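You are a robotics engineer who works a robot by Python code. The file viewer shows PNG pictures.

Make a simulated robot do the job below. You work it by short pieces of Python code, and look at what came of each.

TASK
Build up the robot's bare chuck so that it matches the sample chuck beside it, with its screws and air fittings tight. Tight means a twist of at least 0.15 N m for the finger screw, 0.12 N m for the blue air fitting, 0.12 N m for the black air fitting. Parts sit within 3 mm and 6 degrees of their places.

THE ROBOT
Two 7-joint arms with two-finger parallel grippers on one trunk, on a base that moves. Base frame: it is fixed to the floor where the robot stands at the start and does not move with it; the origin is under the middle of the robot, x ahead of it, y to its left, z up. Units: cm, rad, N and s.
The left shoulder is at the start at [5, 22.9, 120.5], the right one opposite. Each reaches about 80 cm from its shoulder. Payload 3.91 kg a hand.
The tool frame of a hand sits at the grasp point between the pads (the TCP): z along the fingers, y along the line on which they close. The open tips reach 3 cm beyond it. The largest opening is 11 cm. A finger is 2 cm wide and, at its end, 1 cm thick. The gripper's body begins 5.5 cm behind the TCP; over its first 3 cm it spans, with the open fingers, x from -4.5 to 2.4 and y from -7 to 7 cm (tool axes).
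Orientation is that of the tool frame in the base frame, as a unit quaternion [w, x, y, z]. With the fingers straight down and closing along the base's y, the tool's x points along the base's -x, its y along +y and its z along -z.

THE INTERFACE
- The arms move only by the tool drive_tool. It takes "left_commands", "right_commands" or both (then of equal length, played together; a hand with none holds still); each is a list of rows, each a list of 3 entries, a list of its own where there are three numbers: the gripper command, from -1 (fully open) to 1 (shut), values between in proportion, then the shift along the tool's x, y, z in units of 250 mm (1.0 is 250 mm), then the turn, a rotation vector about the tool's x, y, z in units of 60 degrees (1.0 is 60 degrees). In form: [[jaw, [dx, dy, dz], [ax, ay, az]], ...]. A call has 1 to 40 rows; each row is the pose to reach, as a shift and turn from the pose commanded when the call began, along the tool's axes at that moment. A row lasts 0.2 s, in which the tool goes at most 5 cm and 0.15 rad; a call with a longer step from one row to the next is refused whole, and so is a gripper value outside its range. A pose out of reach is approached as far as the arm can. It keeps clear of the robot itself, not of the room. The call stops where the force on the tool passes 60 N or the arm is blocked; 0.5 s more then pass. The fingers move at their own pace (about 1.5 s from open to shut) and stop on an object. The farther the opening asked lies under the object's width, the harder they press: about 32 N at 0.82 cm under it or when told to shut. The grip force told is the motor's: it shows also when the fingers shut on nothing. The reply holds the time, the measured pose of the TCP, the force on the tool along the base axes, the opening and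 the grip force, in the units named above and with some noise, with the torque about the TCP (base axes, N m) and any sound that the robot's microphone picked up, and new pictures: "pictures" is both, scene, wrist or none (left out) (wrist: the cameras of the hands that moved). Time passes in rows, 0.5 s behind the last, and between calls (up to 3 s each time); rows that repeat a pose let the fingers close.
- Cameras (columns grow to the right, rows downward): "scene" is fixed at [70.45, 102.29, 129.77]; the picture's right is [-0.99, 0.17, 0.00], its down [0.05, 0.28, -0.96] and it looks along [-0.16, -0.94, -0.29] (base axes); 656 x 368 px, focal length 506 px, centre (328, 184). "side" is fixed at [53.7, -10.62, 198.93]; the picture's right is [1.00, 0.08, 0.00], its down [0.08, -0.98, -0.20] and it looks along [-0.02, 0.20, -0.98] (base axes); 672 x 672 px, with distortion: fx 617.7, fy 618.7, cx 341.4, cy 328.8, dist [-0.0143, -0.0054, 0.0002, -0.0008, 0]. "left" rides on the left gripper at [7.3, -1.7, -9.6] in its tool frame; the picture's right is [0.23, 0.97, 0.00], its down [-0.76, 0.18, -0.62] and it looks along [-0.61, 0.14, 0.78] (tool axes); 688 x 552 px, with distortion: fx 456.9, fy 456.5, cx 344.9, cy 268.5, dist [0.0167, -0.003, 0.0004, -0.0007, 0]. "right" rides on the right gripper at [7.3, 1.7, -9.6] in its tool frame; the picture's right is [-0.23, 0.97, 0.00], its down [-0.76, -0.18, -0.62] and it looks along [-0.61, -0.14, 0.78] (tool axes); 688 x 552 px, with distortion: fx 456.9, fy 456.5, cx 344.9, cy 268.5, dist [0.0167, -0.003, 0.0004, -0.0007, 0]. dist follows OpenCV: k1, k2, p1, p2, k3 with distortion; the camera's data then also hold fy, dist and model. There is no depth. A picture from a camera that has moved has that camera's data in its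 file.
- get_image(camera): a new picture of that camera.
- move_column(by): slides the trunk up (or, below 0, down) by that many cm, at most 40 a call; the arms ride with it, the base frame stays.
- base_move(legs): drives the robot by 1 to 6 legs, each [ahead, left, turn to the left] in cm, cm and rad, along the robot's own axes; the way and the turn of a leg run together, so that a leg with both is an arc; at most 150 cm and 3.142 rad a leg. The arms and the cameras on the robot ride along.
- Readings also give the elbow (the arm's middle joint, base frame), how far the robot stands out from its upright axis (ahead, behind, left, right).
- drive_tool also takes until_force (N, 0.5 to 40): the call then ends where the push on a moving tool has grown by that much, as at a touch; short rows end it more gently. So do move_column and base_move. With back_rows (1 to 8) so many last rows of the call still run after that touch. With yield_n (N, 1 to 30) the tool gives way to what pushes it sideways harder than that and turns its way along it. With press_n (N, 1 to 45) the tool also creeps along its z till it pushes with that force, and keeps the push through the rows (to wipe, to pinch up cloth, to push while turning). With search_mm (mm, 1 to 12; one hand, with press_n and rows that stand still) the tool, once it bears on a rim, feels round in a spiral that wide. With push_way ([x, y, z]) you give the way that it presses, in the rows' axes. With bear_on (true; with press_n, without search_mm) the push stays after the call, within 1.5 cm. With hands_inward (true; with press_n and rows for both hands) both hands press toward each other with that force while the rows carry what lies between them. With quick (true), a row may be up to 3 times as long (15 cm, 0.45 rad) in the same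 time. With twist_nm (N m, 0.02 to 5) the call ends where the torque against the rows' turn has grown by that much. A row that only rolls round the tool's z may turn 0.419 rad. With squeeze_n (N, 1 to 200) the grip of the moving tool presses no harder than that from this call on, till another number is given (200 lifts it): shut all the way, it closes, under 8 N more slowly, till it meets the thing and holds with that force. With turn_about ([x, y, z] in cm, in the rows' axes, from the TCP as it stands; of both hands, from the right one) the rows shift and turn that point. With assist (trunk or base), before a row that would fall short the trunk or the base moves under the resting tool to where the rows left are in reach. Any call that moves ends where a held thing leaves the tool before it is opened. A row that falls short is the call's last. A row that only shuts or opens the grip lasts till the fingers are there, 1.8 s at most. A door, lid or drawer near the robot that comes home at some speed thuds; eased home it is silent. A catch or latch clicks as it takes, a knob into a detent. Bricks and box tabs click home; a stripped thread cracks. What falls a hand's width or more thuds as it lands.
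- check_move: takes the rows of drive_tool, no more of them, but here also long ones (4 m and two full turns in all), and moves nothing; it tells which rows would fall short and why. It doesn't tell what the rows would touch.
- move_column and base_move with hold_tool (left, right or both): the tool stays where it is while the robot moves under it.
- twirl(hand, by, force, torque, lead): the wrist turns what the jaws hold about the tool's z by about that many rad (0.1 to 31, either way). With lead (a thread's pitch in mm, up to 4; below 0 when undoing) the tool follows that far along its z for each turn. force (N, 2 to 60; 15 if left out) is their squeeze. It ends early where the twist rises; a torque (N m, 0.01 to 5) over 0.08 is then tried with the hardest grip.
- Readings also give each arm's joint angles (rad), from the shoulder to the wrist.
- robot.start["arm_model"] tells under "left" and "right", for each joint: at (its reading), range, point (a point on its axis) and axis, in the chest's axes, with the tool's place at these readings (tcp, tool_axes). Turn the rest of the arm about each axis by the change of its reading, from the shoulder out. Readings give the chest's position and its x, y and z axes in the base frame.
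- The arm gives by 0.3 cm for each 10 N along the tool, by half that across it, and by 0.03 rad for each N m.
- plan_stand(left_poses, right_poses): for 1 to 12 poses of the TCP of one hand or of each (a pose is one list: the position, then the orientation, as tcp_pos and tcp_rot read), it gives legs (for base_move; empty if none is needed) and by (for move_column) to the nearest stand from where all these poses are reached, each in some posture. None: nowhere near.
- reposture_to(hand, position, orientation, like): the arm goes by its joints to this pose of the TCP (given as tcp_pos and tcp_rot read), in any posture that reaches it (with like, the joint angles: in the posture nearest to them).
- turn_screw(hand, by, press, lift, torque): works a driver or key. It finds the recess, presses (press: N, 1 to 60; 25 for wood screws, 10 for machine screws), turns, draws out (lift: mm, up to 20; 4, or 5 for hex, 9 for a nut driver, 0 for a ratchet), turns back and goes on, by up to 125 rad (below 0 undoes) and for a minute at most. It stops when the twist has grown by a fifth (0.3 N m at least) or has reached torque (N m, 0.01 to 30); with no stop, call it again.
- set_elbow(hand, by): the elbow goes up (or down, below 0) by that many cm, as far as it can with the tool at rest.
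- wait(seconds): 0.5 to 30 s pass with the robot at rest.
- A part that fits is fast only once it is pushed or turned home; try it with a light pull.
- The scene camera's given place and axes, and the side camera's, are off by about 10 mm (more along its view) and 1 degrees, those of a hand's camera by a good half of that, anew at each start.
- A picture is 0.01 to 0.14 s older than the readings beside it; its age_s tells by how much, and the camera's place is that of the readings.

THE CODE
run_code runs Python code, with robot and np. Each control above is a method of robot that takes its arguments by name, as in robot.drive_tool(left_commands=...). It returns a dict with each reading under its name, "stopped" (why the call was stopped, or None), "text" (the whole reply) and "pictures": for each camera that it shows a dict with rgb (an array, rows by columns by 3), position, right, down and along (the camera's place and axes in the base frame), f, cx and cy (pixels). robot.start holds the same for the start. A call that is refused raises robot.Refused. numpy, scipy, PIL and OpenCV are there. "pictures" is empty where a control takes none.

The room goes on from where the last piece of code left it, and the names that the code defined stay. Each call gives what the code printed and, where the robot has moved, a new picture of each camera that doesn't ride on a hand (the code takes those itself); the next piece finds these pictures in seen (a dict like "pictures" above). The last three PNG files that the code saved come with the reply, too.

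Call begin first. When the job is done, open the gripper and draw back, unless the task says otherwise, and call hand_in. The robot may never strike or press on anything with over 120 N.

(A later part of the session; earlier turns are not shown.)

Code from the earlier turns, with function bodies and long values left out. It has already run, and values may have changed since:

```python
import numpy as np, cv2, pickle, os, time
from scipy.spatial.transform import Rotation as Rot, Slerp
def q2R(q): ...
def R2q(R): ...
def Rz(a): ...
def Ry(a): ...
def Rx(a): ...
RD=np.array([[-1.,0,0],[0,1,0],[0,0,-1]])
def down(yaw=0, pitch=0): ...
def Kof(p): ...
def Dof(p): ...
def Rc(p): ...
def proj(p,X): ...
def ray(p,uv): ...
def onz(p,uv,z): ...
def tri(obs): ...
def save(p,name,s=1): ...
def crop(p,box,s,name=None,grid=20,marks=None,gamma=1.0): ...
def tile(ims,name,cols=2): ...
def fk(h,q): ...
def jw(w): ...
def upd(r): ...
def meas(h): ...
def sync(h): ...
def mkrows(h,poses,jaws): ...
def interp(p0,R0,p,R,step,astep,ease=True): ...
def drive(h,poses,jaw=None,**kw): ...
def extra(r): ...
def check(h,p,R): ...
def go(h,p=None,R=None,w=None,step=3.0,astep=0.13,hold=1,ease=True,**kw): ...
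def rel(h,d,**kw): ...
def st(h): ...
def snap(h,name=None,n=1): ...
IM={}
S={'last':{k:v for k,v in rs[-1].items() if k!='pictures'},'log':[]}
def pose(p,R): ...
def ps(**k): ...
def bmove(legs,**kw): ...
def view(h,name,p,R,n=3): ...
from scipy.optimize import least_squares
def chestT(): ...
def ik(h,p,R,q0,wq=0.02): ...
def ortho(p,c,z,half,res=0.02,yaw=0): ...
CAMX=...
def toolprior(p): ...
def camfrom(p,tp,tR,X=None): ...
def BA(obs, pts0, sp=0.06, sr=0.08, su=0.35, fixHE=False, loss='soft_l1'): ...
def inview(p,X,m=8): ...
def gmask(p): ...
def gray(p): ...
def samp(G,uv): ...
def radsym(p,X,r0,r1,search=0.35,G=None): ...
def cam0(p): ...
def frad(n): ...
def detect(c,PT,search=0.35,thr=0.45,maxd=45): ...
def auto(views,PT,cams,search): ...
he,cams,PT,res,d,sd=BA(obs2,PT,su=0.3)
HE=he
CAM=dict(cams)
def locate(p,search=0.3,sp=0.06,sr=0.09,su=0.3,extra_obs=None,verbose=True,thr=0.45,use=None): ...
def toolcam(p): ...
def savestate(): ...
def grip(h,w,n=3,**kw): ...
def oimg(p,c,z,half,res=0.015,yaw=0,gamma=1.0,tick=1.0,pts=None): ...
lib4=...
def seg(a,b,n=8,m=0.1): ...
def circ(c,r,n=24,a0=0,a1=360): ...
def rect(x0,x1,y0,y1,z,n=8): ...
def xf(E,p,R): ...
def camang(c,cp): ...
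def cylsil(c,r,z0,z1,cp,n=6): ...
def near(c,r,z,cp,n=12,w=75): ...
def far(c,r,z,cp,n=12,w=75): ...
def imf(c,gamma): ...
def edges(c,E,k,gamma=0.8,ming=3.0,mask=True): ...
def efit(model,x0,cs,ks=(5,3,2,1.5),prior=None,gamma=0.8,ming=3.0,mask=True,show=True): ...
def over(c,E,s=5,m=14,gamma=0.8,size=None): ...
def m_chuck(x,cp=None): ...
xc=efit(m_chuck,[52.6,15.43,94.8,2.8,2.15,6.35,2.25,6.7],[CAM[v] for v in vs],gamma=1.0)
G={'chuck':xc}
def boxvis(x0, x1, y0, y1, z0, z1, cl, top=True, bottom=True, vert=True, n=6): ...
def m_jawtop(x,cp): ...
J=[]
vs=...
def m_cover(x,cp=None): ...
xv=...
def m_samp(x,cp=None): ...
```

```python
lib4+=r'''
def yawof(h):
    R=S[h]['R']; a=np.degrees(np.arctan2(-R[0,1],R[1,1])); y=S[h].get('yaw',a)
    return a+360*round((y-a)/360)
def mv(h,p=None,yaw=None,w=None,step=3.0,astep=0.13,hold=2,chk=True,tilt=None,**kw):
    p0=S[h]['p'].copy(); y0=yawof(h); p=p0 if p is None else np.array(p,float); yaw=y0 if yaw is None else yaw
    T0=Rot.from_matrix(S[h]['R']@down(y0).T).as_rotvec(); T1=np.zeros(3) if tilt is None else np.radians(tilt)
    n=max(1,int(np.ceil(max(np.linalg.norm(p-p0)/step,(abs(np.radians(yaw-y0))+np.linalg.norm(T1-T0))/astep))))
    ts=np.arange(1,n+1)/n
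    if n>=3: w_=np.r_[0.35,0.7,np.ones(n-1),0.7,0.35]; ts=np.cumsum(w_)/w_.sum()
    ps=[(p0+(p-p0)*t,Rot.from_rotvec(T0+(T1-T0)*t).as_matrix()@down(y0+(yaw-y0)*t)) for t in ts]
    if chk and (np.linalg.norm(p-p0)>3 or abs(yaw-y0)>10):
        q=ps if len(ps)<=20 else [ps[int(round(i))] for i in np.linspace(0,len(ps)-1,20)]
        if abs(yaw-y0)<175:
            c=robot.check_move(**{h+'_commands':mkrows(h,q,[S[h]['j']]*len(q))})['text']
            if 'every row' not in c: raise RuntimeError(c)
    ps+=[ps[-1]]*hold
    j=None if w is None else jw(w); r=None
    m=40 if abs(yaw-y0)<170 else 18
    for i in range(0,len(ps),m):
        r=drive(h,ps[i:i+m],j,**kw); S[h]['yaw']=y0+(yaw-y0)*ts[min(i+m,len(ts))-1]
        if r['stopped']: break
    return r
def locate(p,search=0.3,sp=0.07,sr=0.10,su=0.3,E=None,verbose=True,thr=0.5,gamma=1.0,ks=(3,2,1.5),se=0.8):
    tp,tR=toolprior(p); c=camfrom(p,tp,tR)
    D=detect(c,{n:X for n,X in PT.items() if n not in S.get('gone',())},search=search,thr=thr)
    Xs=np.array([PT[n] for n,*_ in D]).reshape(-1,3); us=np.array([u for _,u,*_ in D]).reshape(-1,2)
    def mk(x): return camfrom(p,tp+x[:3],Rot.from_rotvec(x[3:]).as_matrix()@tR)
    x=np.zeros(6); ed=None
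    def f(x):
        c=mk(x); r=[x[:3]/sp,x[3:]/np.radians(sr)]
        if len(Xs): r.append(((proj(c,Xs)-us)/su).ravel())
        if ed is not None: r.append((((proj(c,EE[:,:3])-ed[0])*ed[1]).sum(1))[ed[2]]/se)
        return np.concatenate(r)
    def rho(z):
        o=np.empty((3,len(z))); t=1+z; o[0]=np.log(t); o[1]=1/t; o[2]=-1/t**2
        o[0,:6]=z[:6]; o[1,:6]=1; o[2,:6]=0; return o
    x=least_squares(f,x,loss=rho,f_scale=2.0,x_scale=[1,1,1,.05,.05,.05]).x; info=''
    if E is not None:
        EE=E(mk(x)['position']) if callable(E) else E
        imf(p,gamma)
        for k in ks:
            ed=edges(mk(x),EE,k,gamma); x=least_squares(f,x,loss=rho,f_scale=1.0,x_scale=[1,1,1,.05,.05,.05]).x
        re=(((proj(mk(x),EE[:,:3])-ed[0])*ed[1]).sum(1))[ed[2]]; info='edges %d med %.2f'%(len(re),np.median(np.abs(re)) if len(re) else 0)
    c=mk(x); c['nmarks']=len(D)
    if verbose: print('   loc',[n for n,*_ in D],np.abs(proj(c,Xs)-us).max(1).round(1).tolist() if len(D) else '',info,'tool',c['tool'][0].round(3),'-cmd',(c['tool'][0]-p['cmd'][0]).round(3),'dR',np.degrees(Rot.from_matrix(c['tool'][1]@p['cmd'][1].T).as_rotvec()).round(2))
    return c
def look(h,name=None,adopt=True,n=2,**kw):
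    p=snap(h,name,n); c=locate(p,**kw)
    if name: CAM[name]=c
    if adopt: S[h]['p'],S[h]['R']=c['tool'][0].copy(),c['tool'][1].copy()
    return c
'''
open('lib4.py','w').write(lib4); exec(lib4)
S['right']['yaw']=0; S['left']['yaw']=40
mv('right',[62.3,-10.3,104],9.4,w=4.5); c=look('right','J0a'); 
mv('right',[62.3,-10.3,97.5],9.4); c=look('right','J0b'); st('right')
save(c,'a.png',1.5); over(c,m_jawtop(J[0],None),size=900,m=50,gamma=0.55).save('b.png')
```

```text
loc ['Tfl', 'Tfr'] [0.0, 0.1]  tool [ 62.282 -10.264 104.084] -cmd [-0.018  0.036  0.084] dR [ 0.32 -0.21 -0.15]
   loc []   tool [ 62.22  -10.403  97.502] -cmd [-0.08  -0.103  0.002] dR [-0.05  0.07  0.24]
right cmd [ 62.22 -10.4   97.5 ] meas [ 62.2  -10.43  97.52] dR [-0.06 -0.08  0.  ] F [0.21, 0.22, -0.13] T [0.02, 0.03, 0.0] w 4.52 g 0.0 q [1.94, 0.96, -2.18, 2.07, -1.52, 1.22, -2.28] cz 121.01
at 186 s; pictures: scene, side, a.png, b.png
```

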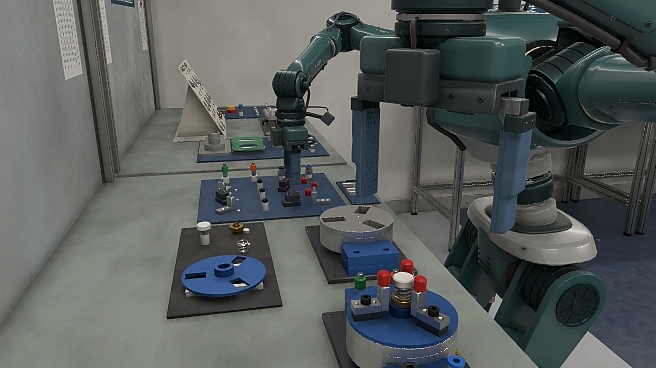

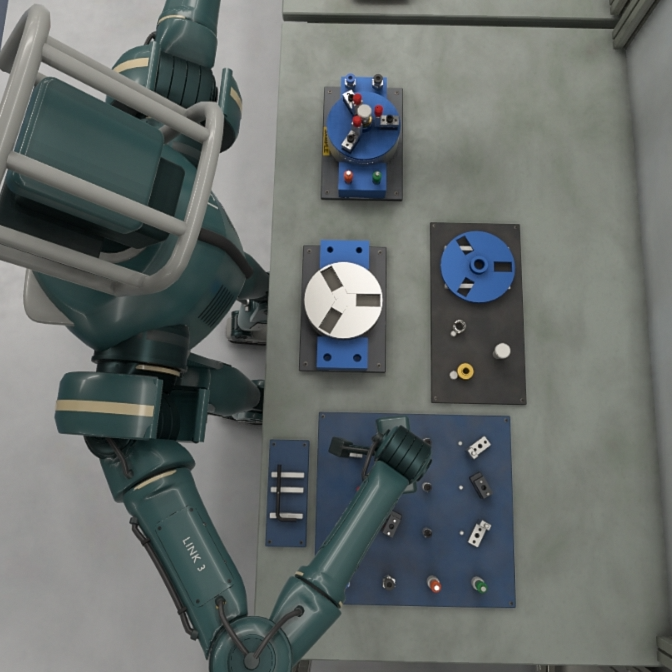

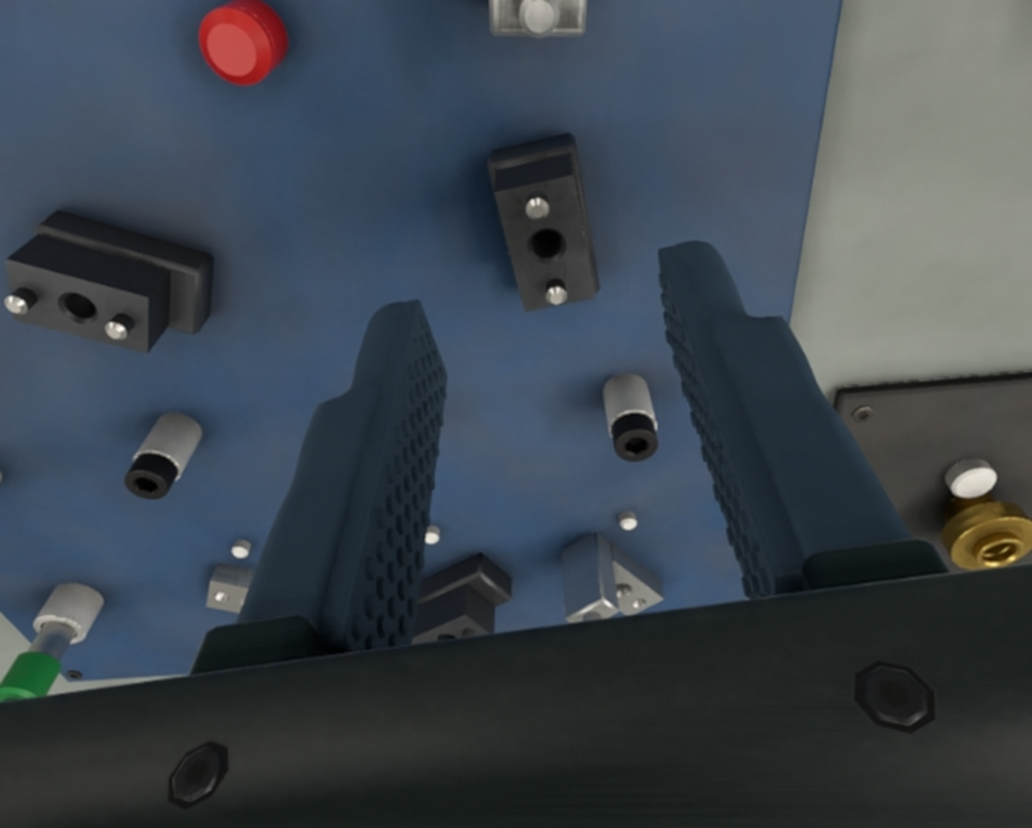

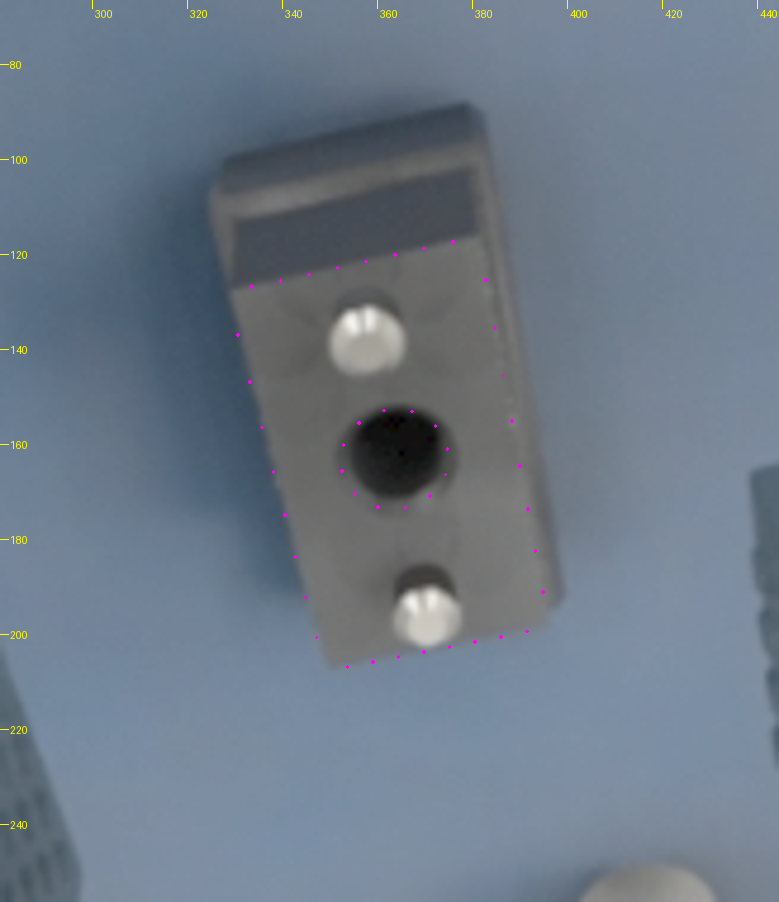

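```python
lib4+=r'''
def toolprior(p):
    h=p['cam']; R=Rot.from_matrix([p['meas'][1],Rc(p)@CAMX[h][1].T]).mean().as_matrix()
    t=(p['meas'][0]+p['position']-R@CAMX[h][0])/2
    if np.linalg.norm(t-p['cmd'][0])<0.3 and Rot.from_matrix(R.T@p['cmd'][1]).magnitude()<0.008:
        t=0.55*t+0.45*p['cmd'][0]; R=Rot.from_matrix([R,p['cmd'][1]]).mean([0.6,0.4]).as_matrix()
    return t,R
'''
open('lib4.py','w').write(lib4); exec(lib4)
def m_jawfull(x,cp):
    cx,cy,z,a,l,w,f0,f1,fw,zb,zf=x
    R=Rz(a); cl=R.T@(cp-np.array([cx,cy,z])); cl=np.round(cl,0)
    return xf(np.vstack([boxvis(-l/2,l/2,-w/2,w/2,zf,0,cl),boxvis(f0,f1,-fw/2,fw/2,zb,zf,cl,top=False,vert=False)]),(cx,cy,z),R)
for j,vs in((0,['J0b','J0a','T2','V2','X2','T7']),(1,['J0b','J0a','T3','T4','V2','T1','X4'])):
    x=efit(m_jawfull,[*J[j][:4],3.2,1.8,-2.3,1.7,2.1,-2.5,-1.5],[CAM[v] for v in vs],gamma=0.55,ks=(3,2,1.5,1.5),ming=1.5)
    tile([over(CAM[v],m_jawfull(x,CAM[v]['position'])[m_jawfull(x,CAM[v]['position'])[:,2]<200],size=600,gamma=0.5) for v in vs[:6]],'ab'[j]+'.png',3)
def m_pfloor(x,cp):
    cx,cy,z,a,r0,r1,w,R=G['chuck']; E=[]
    for i in range(3):
        Rr=Rz(a+120*i); cl=Rr.T@(cp-np.array([cx,cy,z]))
        for (A,B,v) in(((r0,-w/2),(r0,w/2),cl[0]>r0+5),((r1,-w/2),(r1,w/2),cl[0]<r1-5),((r0,-w/2),(r1,-w/2),cl[1]>4),((r0,w/2),(r1,w/2),cl[1]<-4)):
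            if v: E.append(xf(seg((*A,-x[0]),(*B,-x[0]),5,0.3),(cx,cy,z),Rr))
    return np.vstack(E)
efit(m_pfloor,[1.0],[CAM[v] for v in('W0','W1','W2','W3','U4')],ming=1.5)
```

```text
fit [62.374, -10.271, 91.08, 189.287, 3.222, 1.833, -5.939, 1.753, 2.159, -2.498, -1.404] n 310 med 0.27 in 0.85
   fit [63.329, -22.076, 91.178, 247.751, 3.182, 1.831, -2.314, 1.69, 2.068, -2.6, -1.426] n 367 med 0.36 in 0.76
   fit [1.234] n 130 med 0.42 in 0.61
at 186 s; pictures: a.png, b.png
```

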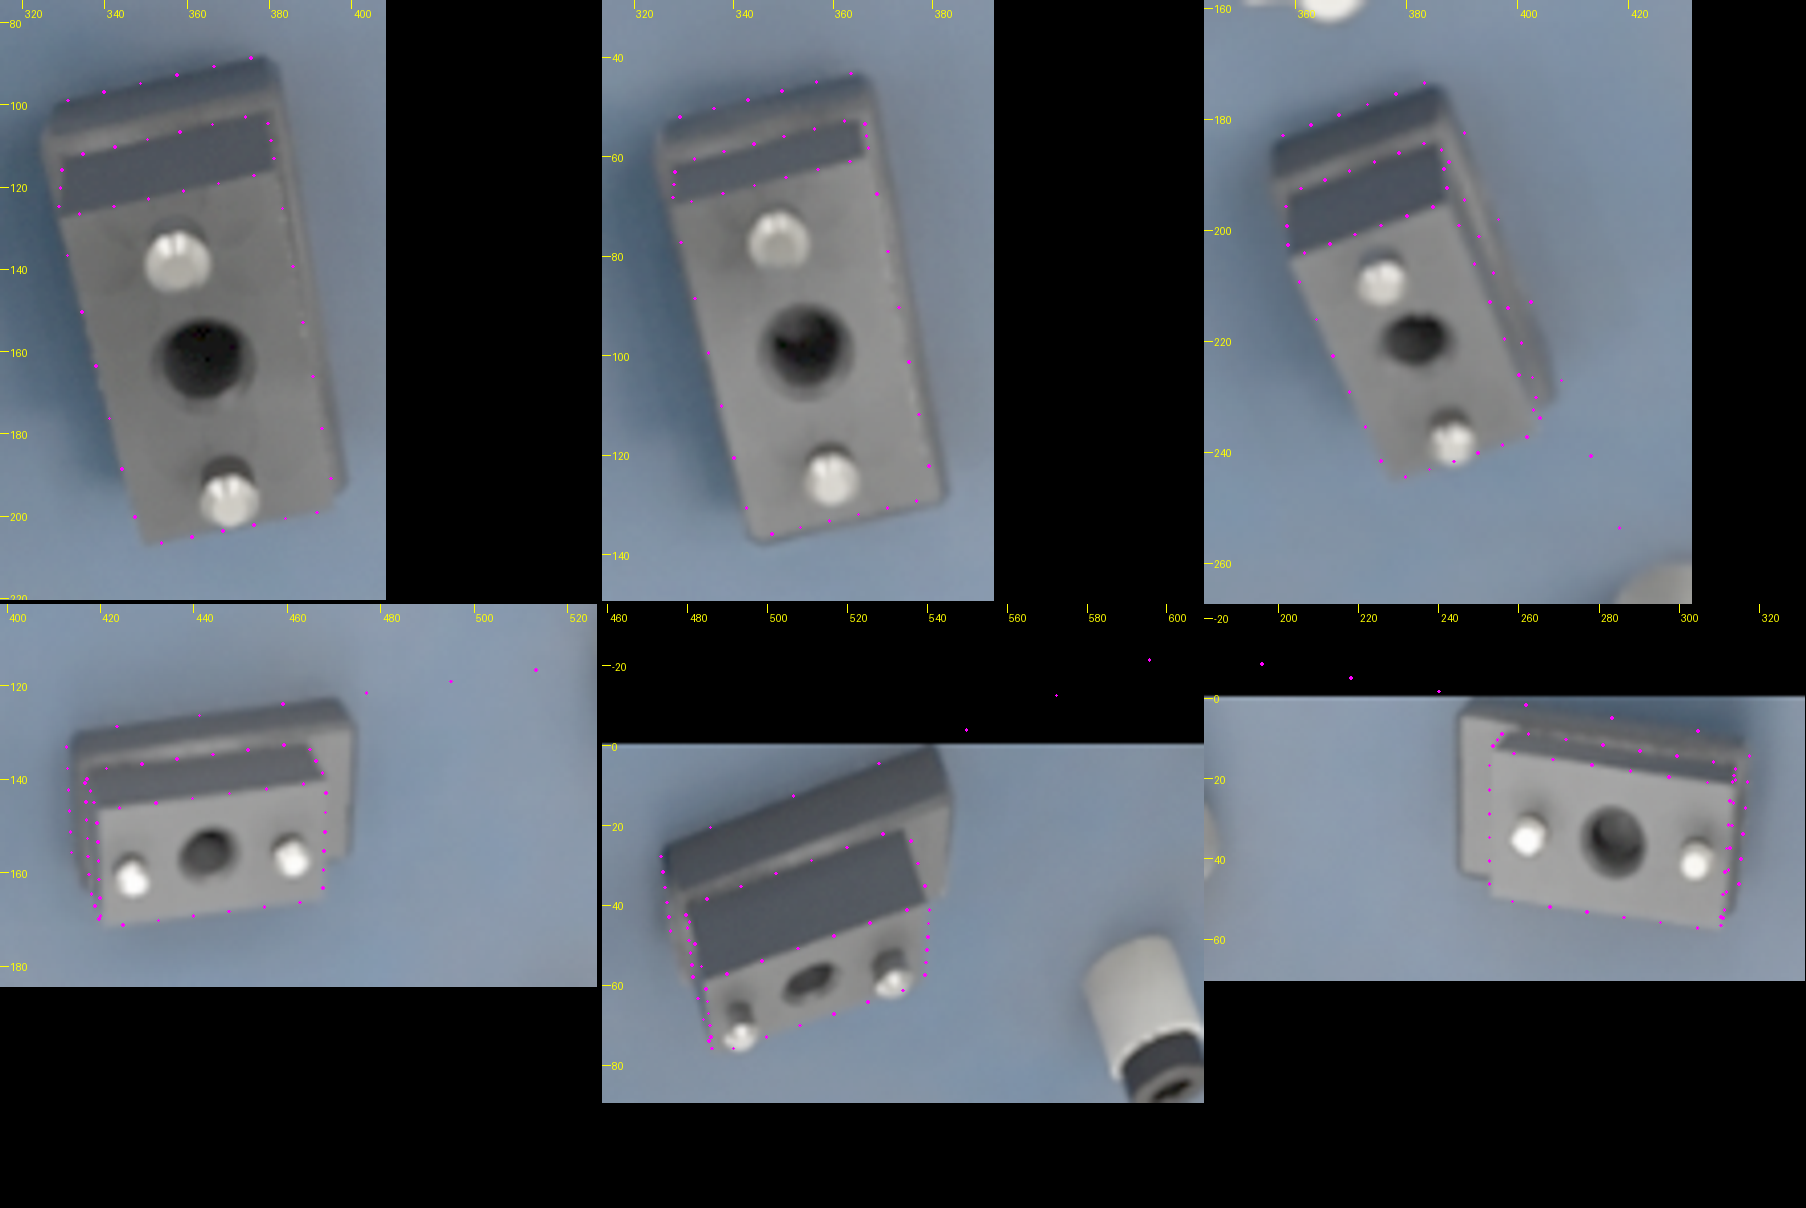

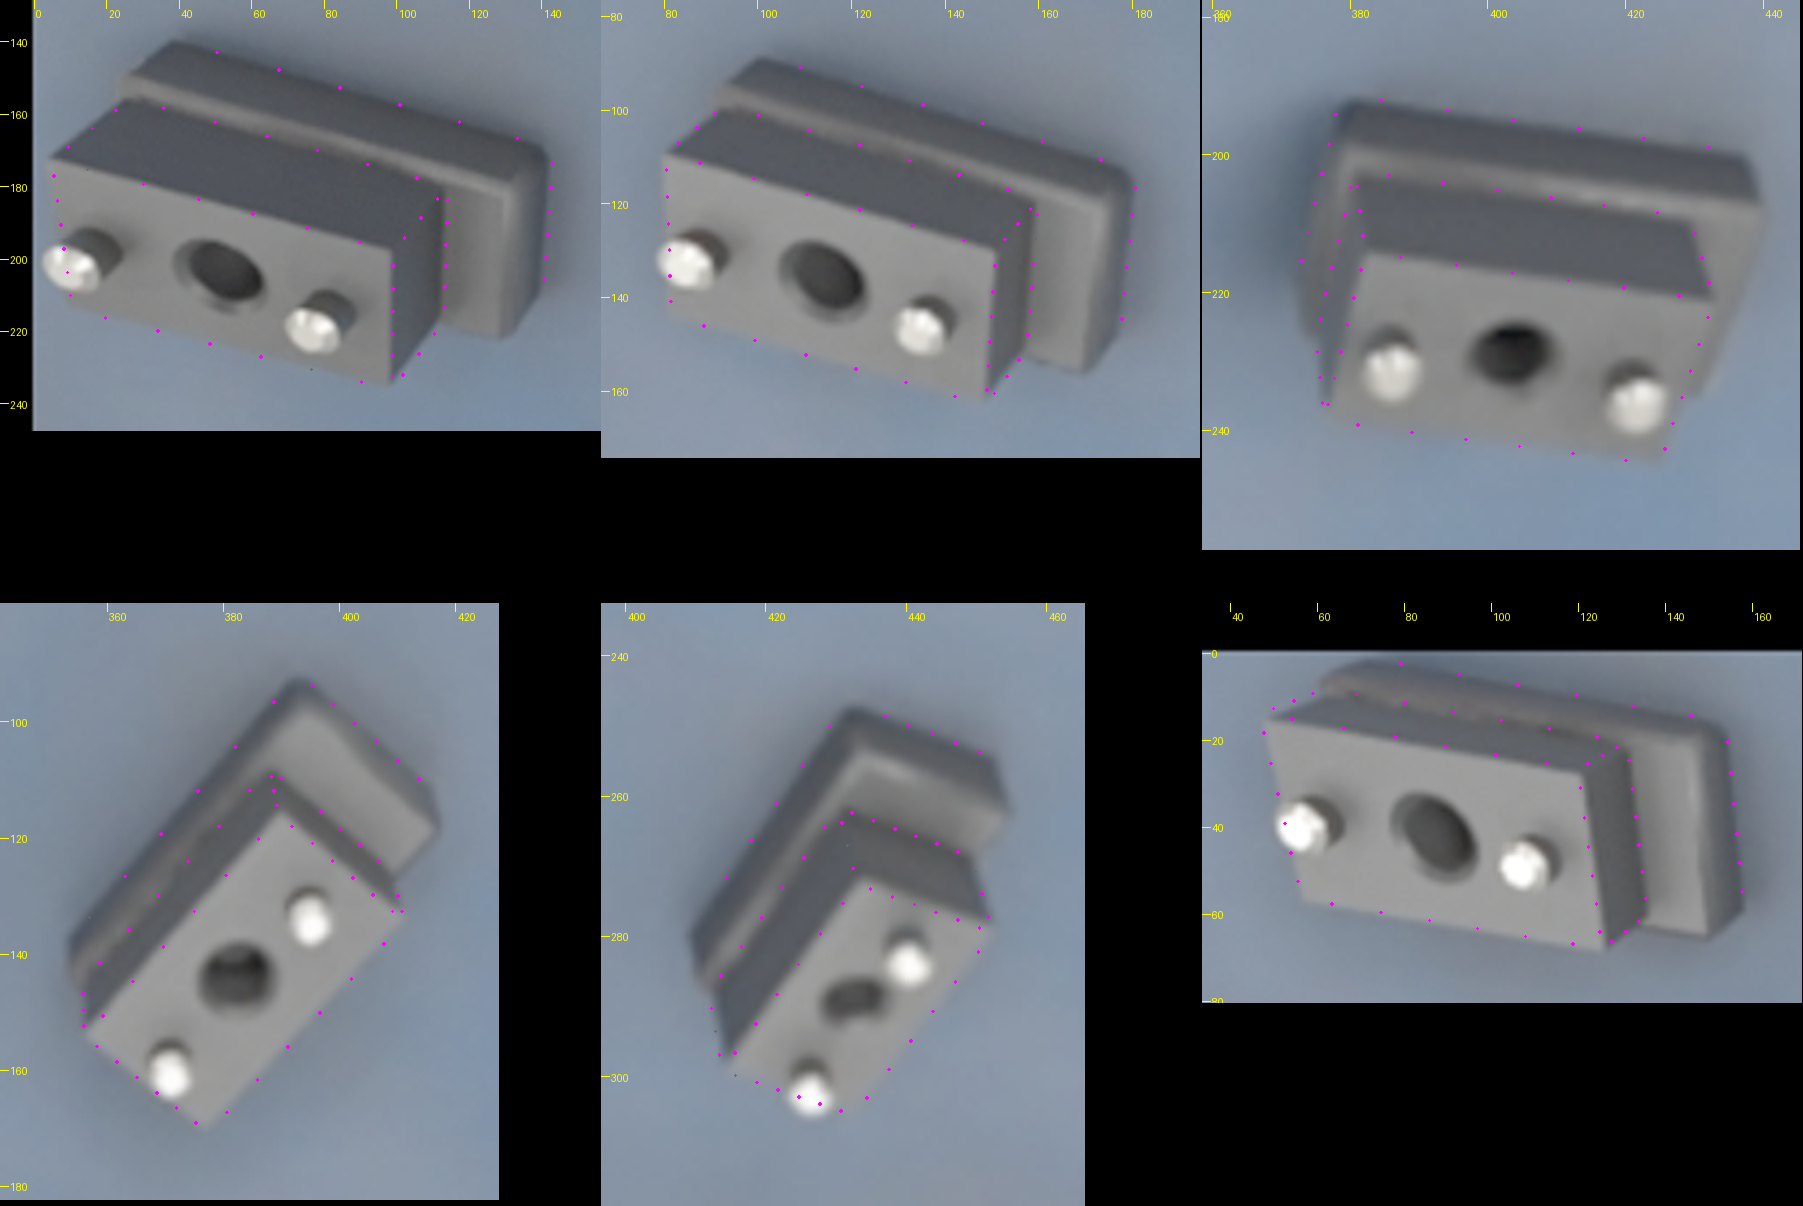

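```python
lib5=r'''
def jawE(cl,foot=True):
    cl=np.round(cl,0)
    E=[boxvis(-1.6,1.6,-.9,.9,-1.4,0,cl),circ((0,0,0),0.39,12)]
    if foot: E.append(boxvis(-2.35,1.75,-1.1,1.1,-2.45,-1.4,cl,top=False,vert=False))
    return np.vstack(E)
def posemodel(fE,x0,Rb=None):
    # x: x,y,z,yaw (, roll, pitch); visibility frozen at x0
    Rb=np.eye(3) if Rb is None else Rb
    def RR(x): return Rb@Rz(x[3])@(Rx(x[4])@Ry(x[5]) if len(x)>4 else np.eye(3))
    cache={}
    def m(x,cp):
        k=tuple(np.round(cp,1))
        if k not in cache:
            E=fE(RR(x0).T@(cp-Rb@np.array(x0[:3]))); cache[k]=E[E[:,2]<200]
        return xf(cache[k],Rb@np.array(x[:3]),RR(x))
    return m
def fitpose(fE,x0,cs,prior=(1,1,0.02,20),name=None,gamma=0.55,ks=(4,3,2,1.5),ming=1.5,Rb=None,mask=False,size=800):
    m=posemodel(fE,x0,Rb); x=efit(m,x0,cs,prior=prior,gamma=gamma,ks=ks,ming=ming,mask=mask)
    if name: tile([over(c,m(x,c['position']),size=size,m=30,gamma=gamma) for c in cs],name,min(2,len(cs)))
    return x
def inhand(fE,x0,p,**kw):
    # pose in the 'hand-upright' frame: the tool frame turned by RD, so z is up and x is away from the camera
    return fitpose(fE,x0,[toolcam(p)],Rb=RD,**kw)
def force(h,t=0.5):
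    r=upd(robot.wait(seconds=t)); return np.array(r[h+'_mean force'])
'''
open('lib5.py','w').write(lib5); exec(lib5)
x=fitpose(jawE,[62.35,-10.28,91.1,189.3],[CAM['J0b']])
mv('right',[x[0],x[1],94.6],x[3]-180,w=3.2,step=1.0); c=look('right','J0c',adopt=False)
c=camfrom(c,S['right']['p'],S['right']['R']); x=fitpose(jawE,x,[c])
mv('right',[x[0],x[1],93.1],x[3]-180,step=0.6,until_force=6); st('right')
p=snap('right','J0d',2); xh=inhand(jawE,[0,0,-2.0,180],p,name='a.png',prior=(1,1,0.05,20))
```

```text
fit [62.294, -10.264, 91.255, 189.334] n 53 med 0.25 in 0.74
   loc ['Cnr'] [0.0]  tool [ 62.355 -10.288  94.565] -cmd [ 0.061 -0.024 -0.035] dR [-0.02  0.02 -0.05]
   fit [62.223, -10.314, 91.255, 189.441] n 50 med 0.2 in 0.78
right cmd [ 62.22 -10.31  93.1 ] meas [ 62.2  -10.15  93.02] dR [-0.11 -0.01 -0.15] F [0.49, 0.2, 0.37] T [0.0, 0.0, -0.01] w 3.21 g 0.2 q [1.81, 0.95, -2.16, 2.04, -1.62, 1.16, -2.25] cz 120.58
   fit [0.026, -0.007, -1.971, 180.031] n 37 med 0.31 in 0.76
at 189 s; pictures: scene, side, a.png
```

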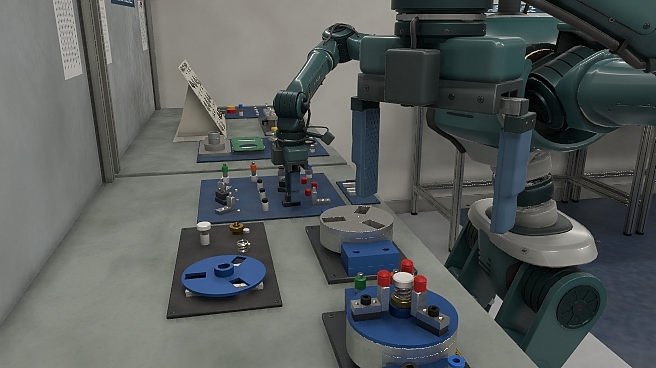

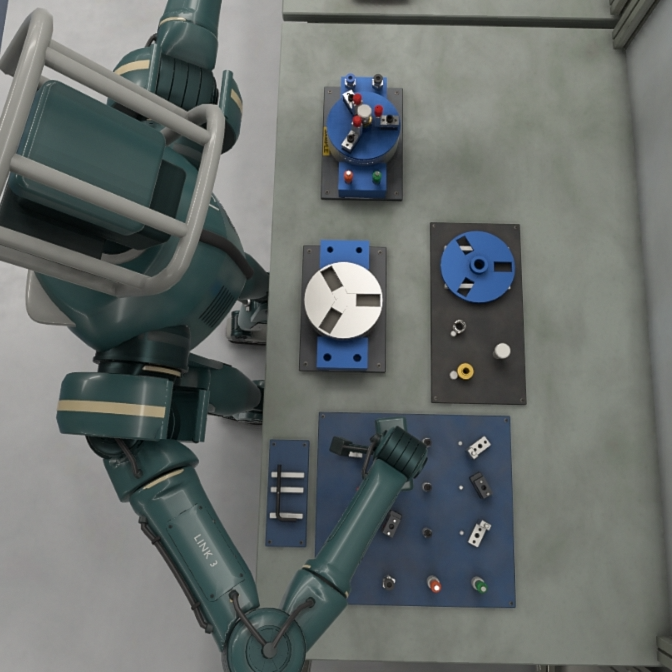

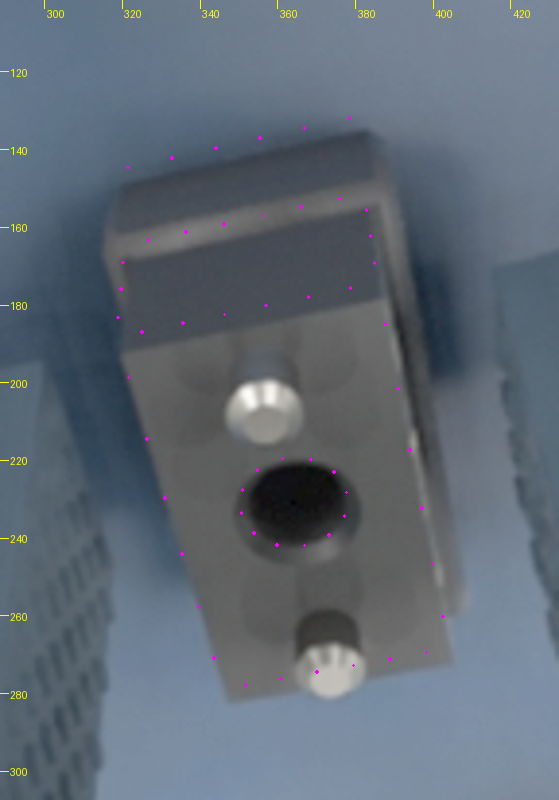

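```python
lib5+=r'''
def efit(model,x0,cs,ks=(5,3,2,1.5),prior=None,gamma=0.8,ming=3.0,mask=True,show=True,xs=None):
    x0=np.array(x0,float); x=x0.copy() if xs is None else np.array(xs,float); pr=np.full(len(x),10.) if prior is None else np.array(prior,float); n=len(x)
    def rho(z):
        o=np.empty((3,len(z))); t=1+z; o[0]=np.log(t); o[1]=1/t; o[2]=-1/t**2
        o[0,-n:]=z[-n:]; o[1,-n:]=1; o[2,-n:]=0; return o
    for k in ks:
        D=[edges(c,model(x,c['position']),k,gamma,ming,mask) for c in cs]
        def f(x):
            r=[(((proj(c,model(x,c['position'])[:,:3])-q)*nr).sum(1))[ok] for c,(q,nr,ok) in zip(cs,D)]
            return np.concatenate(r+[(x-x0)/pr])
        s=least_squares(f,x,loss=rho,f_scale=max(0.5,k/4)); x=s.x
    r=s.fun[:-n]
    if show: print('   fit',x.round(3).tolist(),'n',len(r),'med',np.median(np.abs(r)).round(2),'in',np.mean(np.abs(r)<0.7).round(2))
    return x
def grads(c,gamma):
    k='_g%g'%gamma
    if k not in c:
        F=cv2.GaussianBlur(imf(c,gamma),(0,0),0.6); c[k]=(cv2.Sobel(F,cv2.CV_32F,1,0)/8,cv2.Sobel(F,cv2.CV_32F,0,1)/8)
    return c[k]
def escore(c,E,gamma,sat=4.):
    gx,gy=grads(c,gamma); uv=proj(c,E[:,:3]); t=proj(c,E[:,:3]+0.02*E[:,3:])-uv; t/=np.linalg.norm(t,axis=1,keepdims=True)+1e-12
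    u=uv[None,:,0].astype(np.float32); v=uv[None,:,1].astype(np.float32)
    X=cv2.remap(gx,u,v,cv2.INTER_LINEAR)[0]; Y=cv2.remap(gy,u,v,cv2.INTER_LINEAR)[0]
    g=np.linalg.norm(X*t[:,1:2]-Y*t[:,0:1],axis=1); gt=np.linalg.norm(X*t[:,0:1]+Y*t[:,1:2],axis=1)
    g=np.maximum(g-gt,0); return (g/(g+sat)).sum()
def coarse(m,x0,cs,rng,gamma,d=0.04):
    best=None
    gx=np.arange(-rng[0],rng[0]+1e-9,d) if rng[0] else [0]; gy=np.arange(-rng[1],rng[1]+1e-9,d) if rng[1] else [0]
    for a in gx:
        for b in gy:
            x=np.array(x0,float); x[0]+=a; x[1]+=b
            s=sum(escore(c,m(x,c['position']),gamma) for c in cs)
            if best is None or s>best[0]: best=(s,x)
    return best[1]
def fitpose(fE,x0,cs,prior=(1,1,0.02,20),name=None,gamma=0.55,ks=(2.5,2,1.5),ming=1.5,Rb=None,mask=False,size=800,rng=(0.32,0.32)):
    m=posemodel(fE,x0,Rb); xs=coarse(m,x0,cs,rng,gamma) if rng else None
    x=efit(m,x0,cs,prior=prior,gamma=gamma,ks=ks,ming=ming,mask=mask,xs=xs)
    if name: tile([over(c,m(x,c['position']),size=size,m=30,gamma=gamma) for c in cs],name,min(2,len(cs)))
    return x
'''
open('lib5.py','w').write(lib5); exec(lib5)
xh=inhand(jawE,[0,0,-2.0,180],p,name='a.png',prior=(1,1,0.03,20))
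xh=inhand(jawE,[0,0,-2.0,180],p,prior=(1,1,1,20))
```

```text
fit [0.16, 0.059, -1.991, 180.178] n 44 med 0.35 in 0.66
   fit [0.026, 0.053, -1.712, 180.017] n 53 med 0.26 in 0.72
at 189 s; pictures: a.png
```

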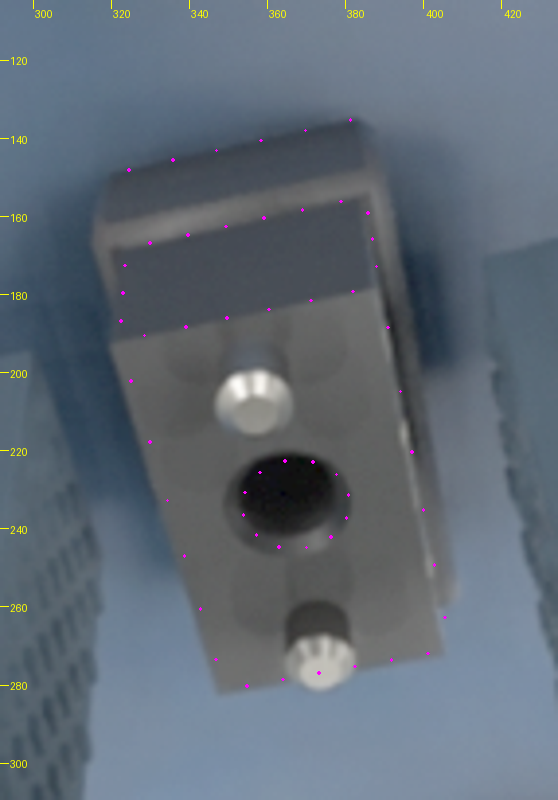

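```python
CAM['J0d']=cam0(IM['J0d']); CAM['J0c']=cam0(IM['J0c'])
print(CAM['J0b']['tool'][0],CAM['J0c']['tool'][0],CAM['J0d']['tool'][0])
tile([oimg(CAM[v],(62.33,-10.28),91.1,(2.6,1.5),0.006,yaw=9.4,gamma=0.5,tick=0.5) for v in('J0a','J0b','J0c','J0d','V2','T7')],'a.png')
tile([crop(CAM['X2'],(460,0,560,90),9,gamma=0.5),crop(CAM['X4'],(50,0,190,130),6,gamma=0.5)],'b.png')
```

```text
[ 62.22  -10.403  97.502] [ 62.331 -10.282  94.545] [ 62.224 -10.269  93.063]
at 189 s; pictures: a.png, b.png
```

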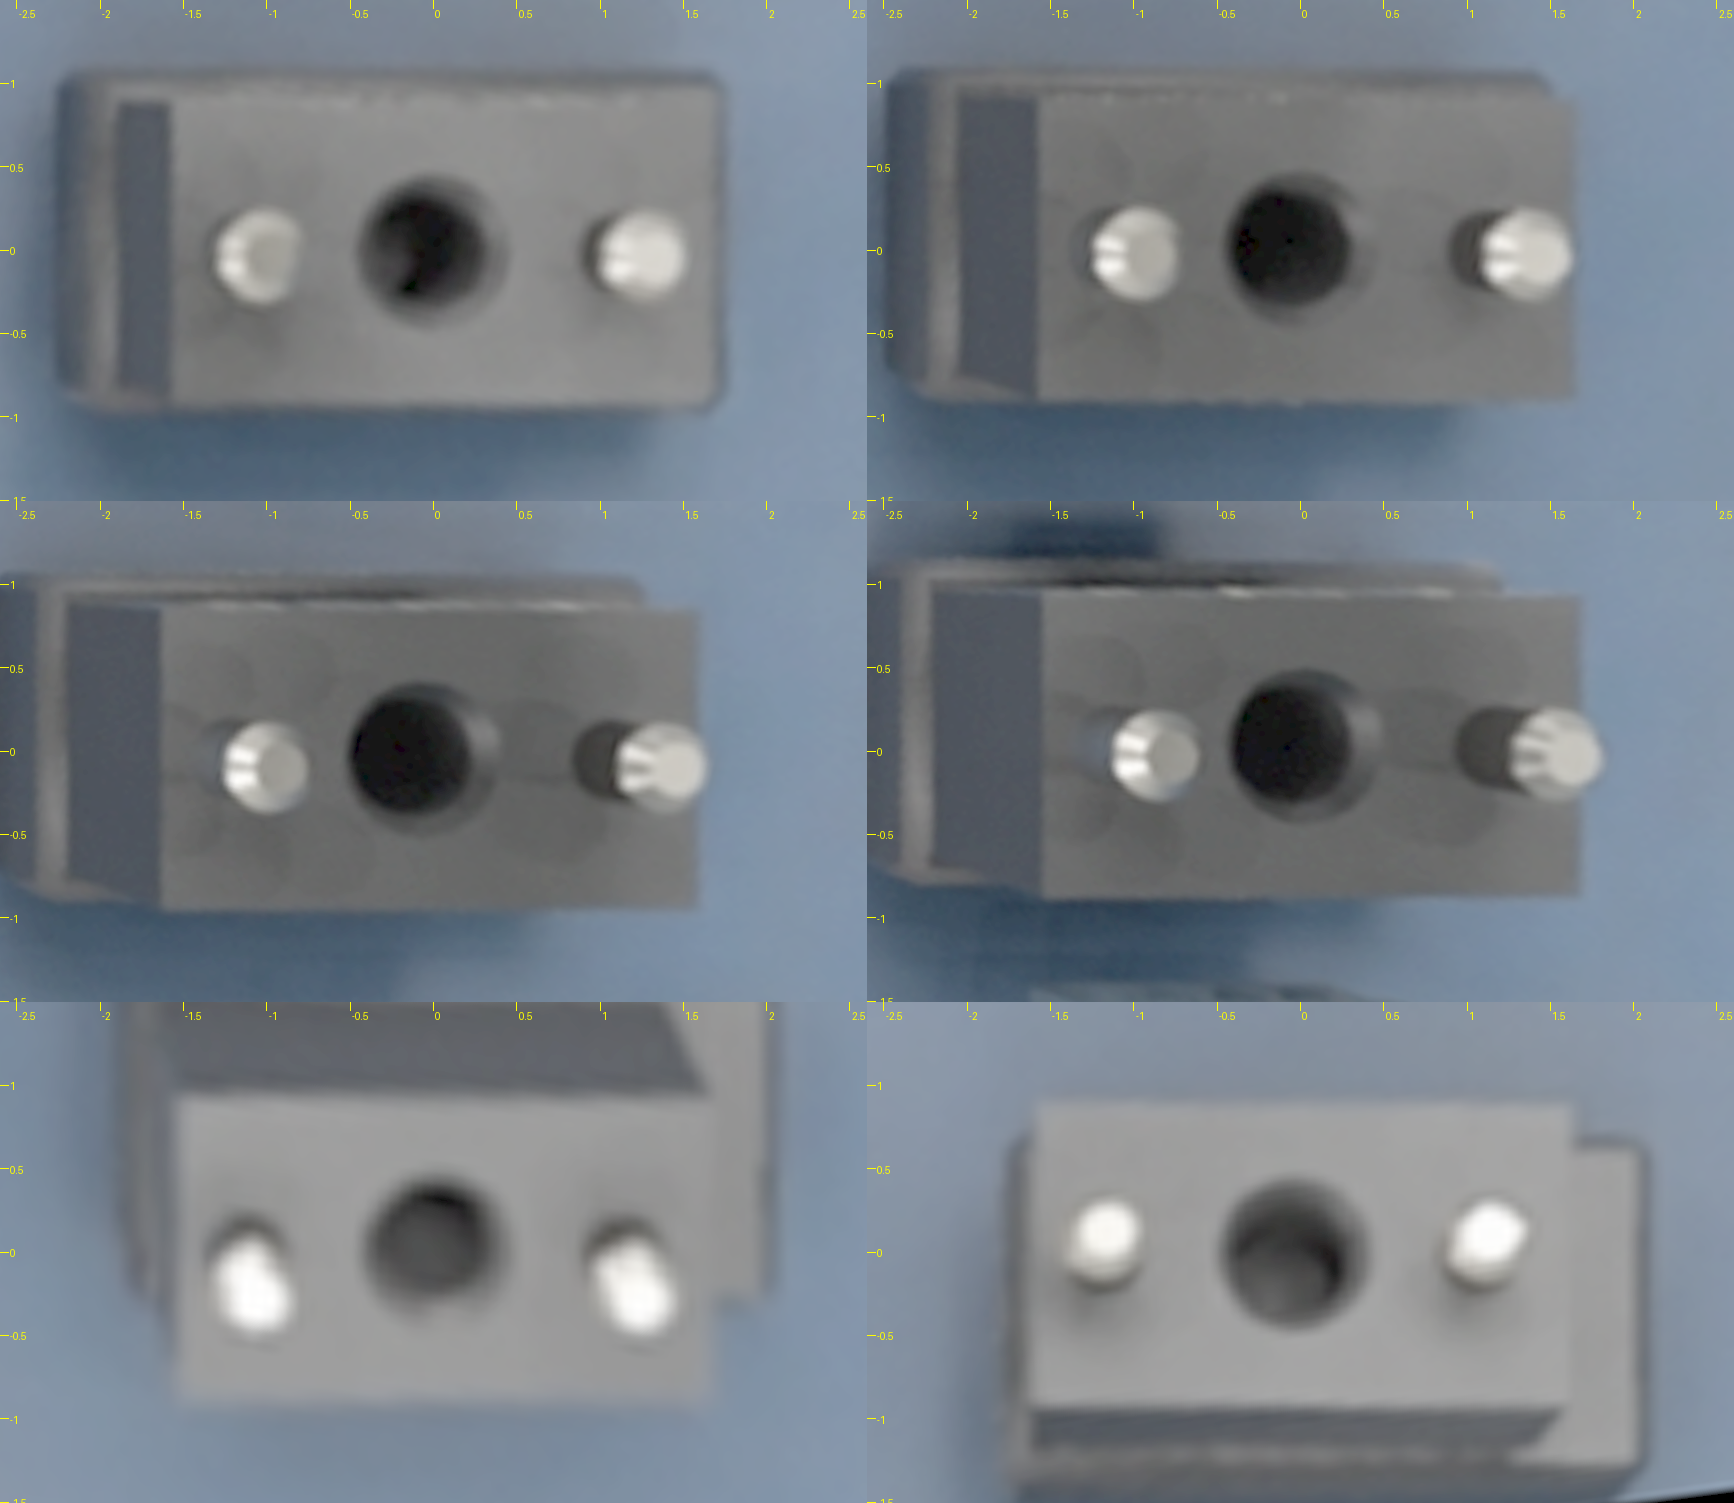

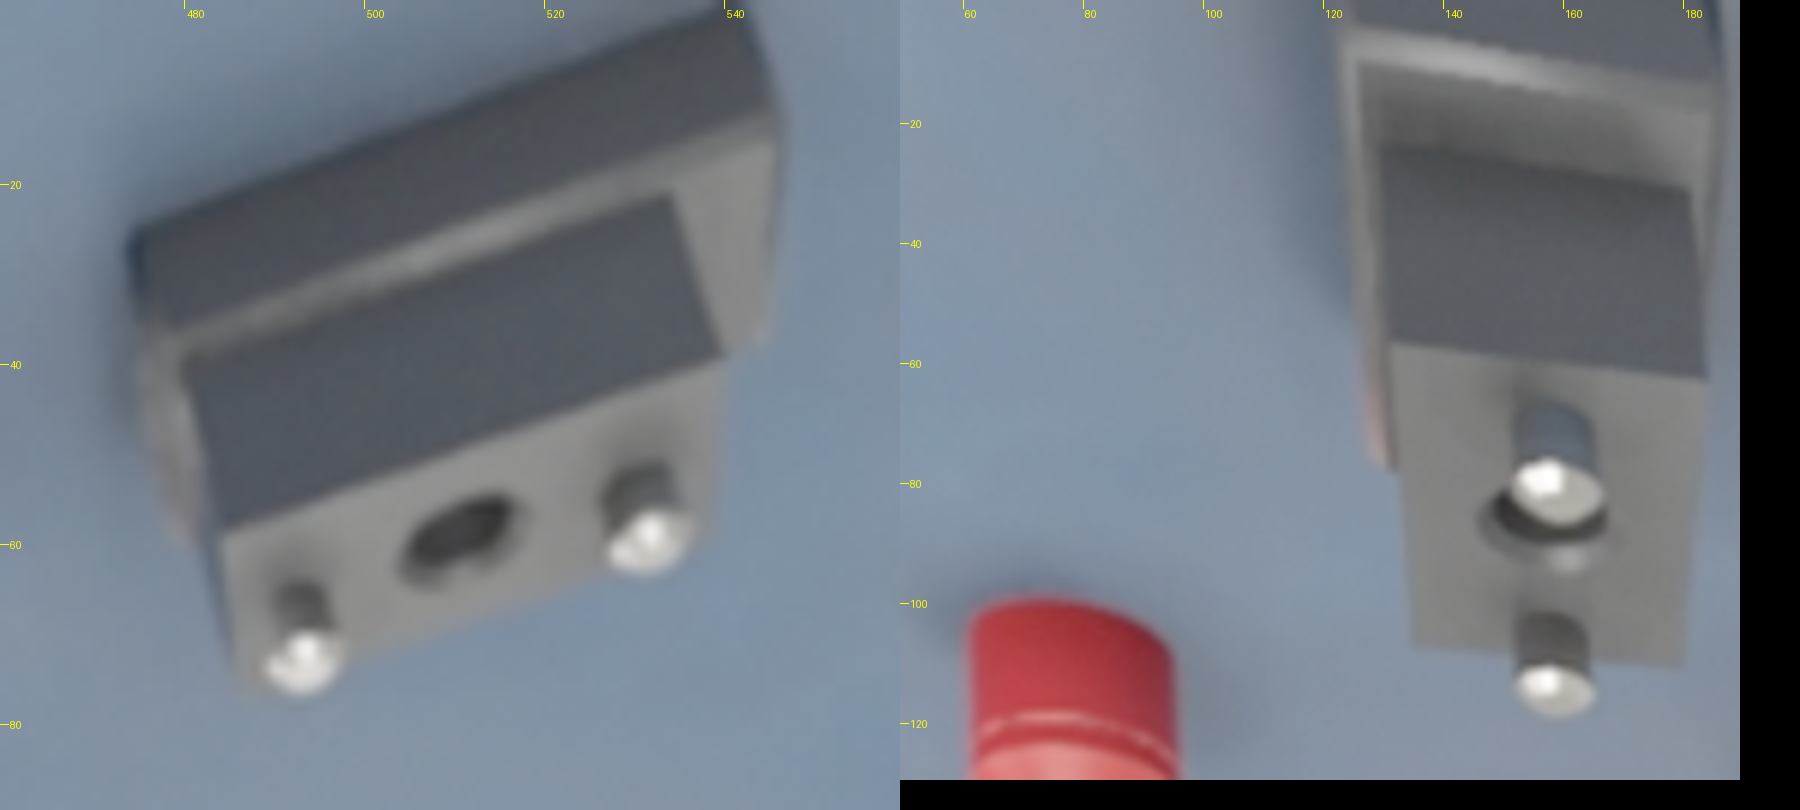

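```python
lib5+=r'''
def jawE(cl,foot=False):
    cl=np.round(cl,0); cl[1]=0 if abs(cl[1])<4 else cl[1]
    E=[boxvis(-1.6,1.6,-.9,.9,-1.4,0,cl,n=8),circ((0,0,0),0.45,14)]
    return np.vstack(E)
def hrel(h,d):  # move along the hand-upright axes
    return S[h]['p']+S[h]['R']@RD@np.array(d,float)
'''
open('lib5.py','w').write(lib5); exec(lib5)
xh=inhand(jawE,[0,0,-1.9,180],p,prior=(1,1,0.05,20))
mv('right',hrel('right',[xh[0],xh[1],0]),step=0.2)
grip('right',0.0,4); st('right')
p=snap('right','J0e',2); xh=inhand(jawE,[0,0,-1.9,180],p,prior=(1,1,0.05,20))
mv('right',S['right']['p']+[0,0,1.5],step=0.4,hold=0); mv('right',[*S['right']['p'][:2],104],step=2); st('right')
p=snap('right','J0f',2); xh=inhand(jawE,xh,p,prior=(1,1,0.05,20),name='a.png')
```

```text
fit [0.114, 0.003, -1.894, 180.125] n 58 med 0.27 in 0.91
right cmd [ 62.33 -10.29  93.1 ] meas [ 62.26 -10.24  93.09] dR [ 0.    0.   -0.15] F [0.07, -0.14, 0.02] T [0.03, -0.04, 0.05] w 1.77 g 32.6 q [1.81, 0.95, -2.16, 2.03, -1.62, 1.16, -2.25] cz 120.58
   fit [0.023, 0.009, -1.883, 180.341] n 58 med 0.3 in 0.84
right cmd [ 62.33 -10.29 104.  ] meas [ 62.39 -10.26 104.01] dR [-0.11 -0.01 -0.15] F [-0.06, -0.19, -1.15] T [0.0, 0.01, 0.02] w 1.77 g 32.0 q [1.99, 1.0, -2.01, 2.07, -1.41, 1.4, -2.3] cz 121.04
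   fit [0.021, 0.0, -1.877, 179.32] n 52 med 0.46 in 0.65
at 195 s; pictures: scene, side, a.png
```

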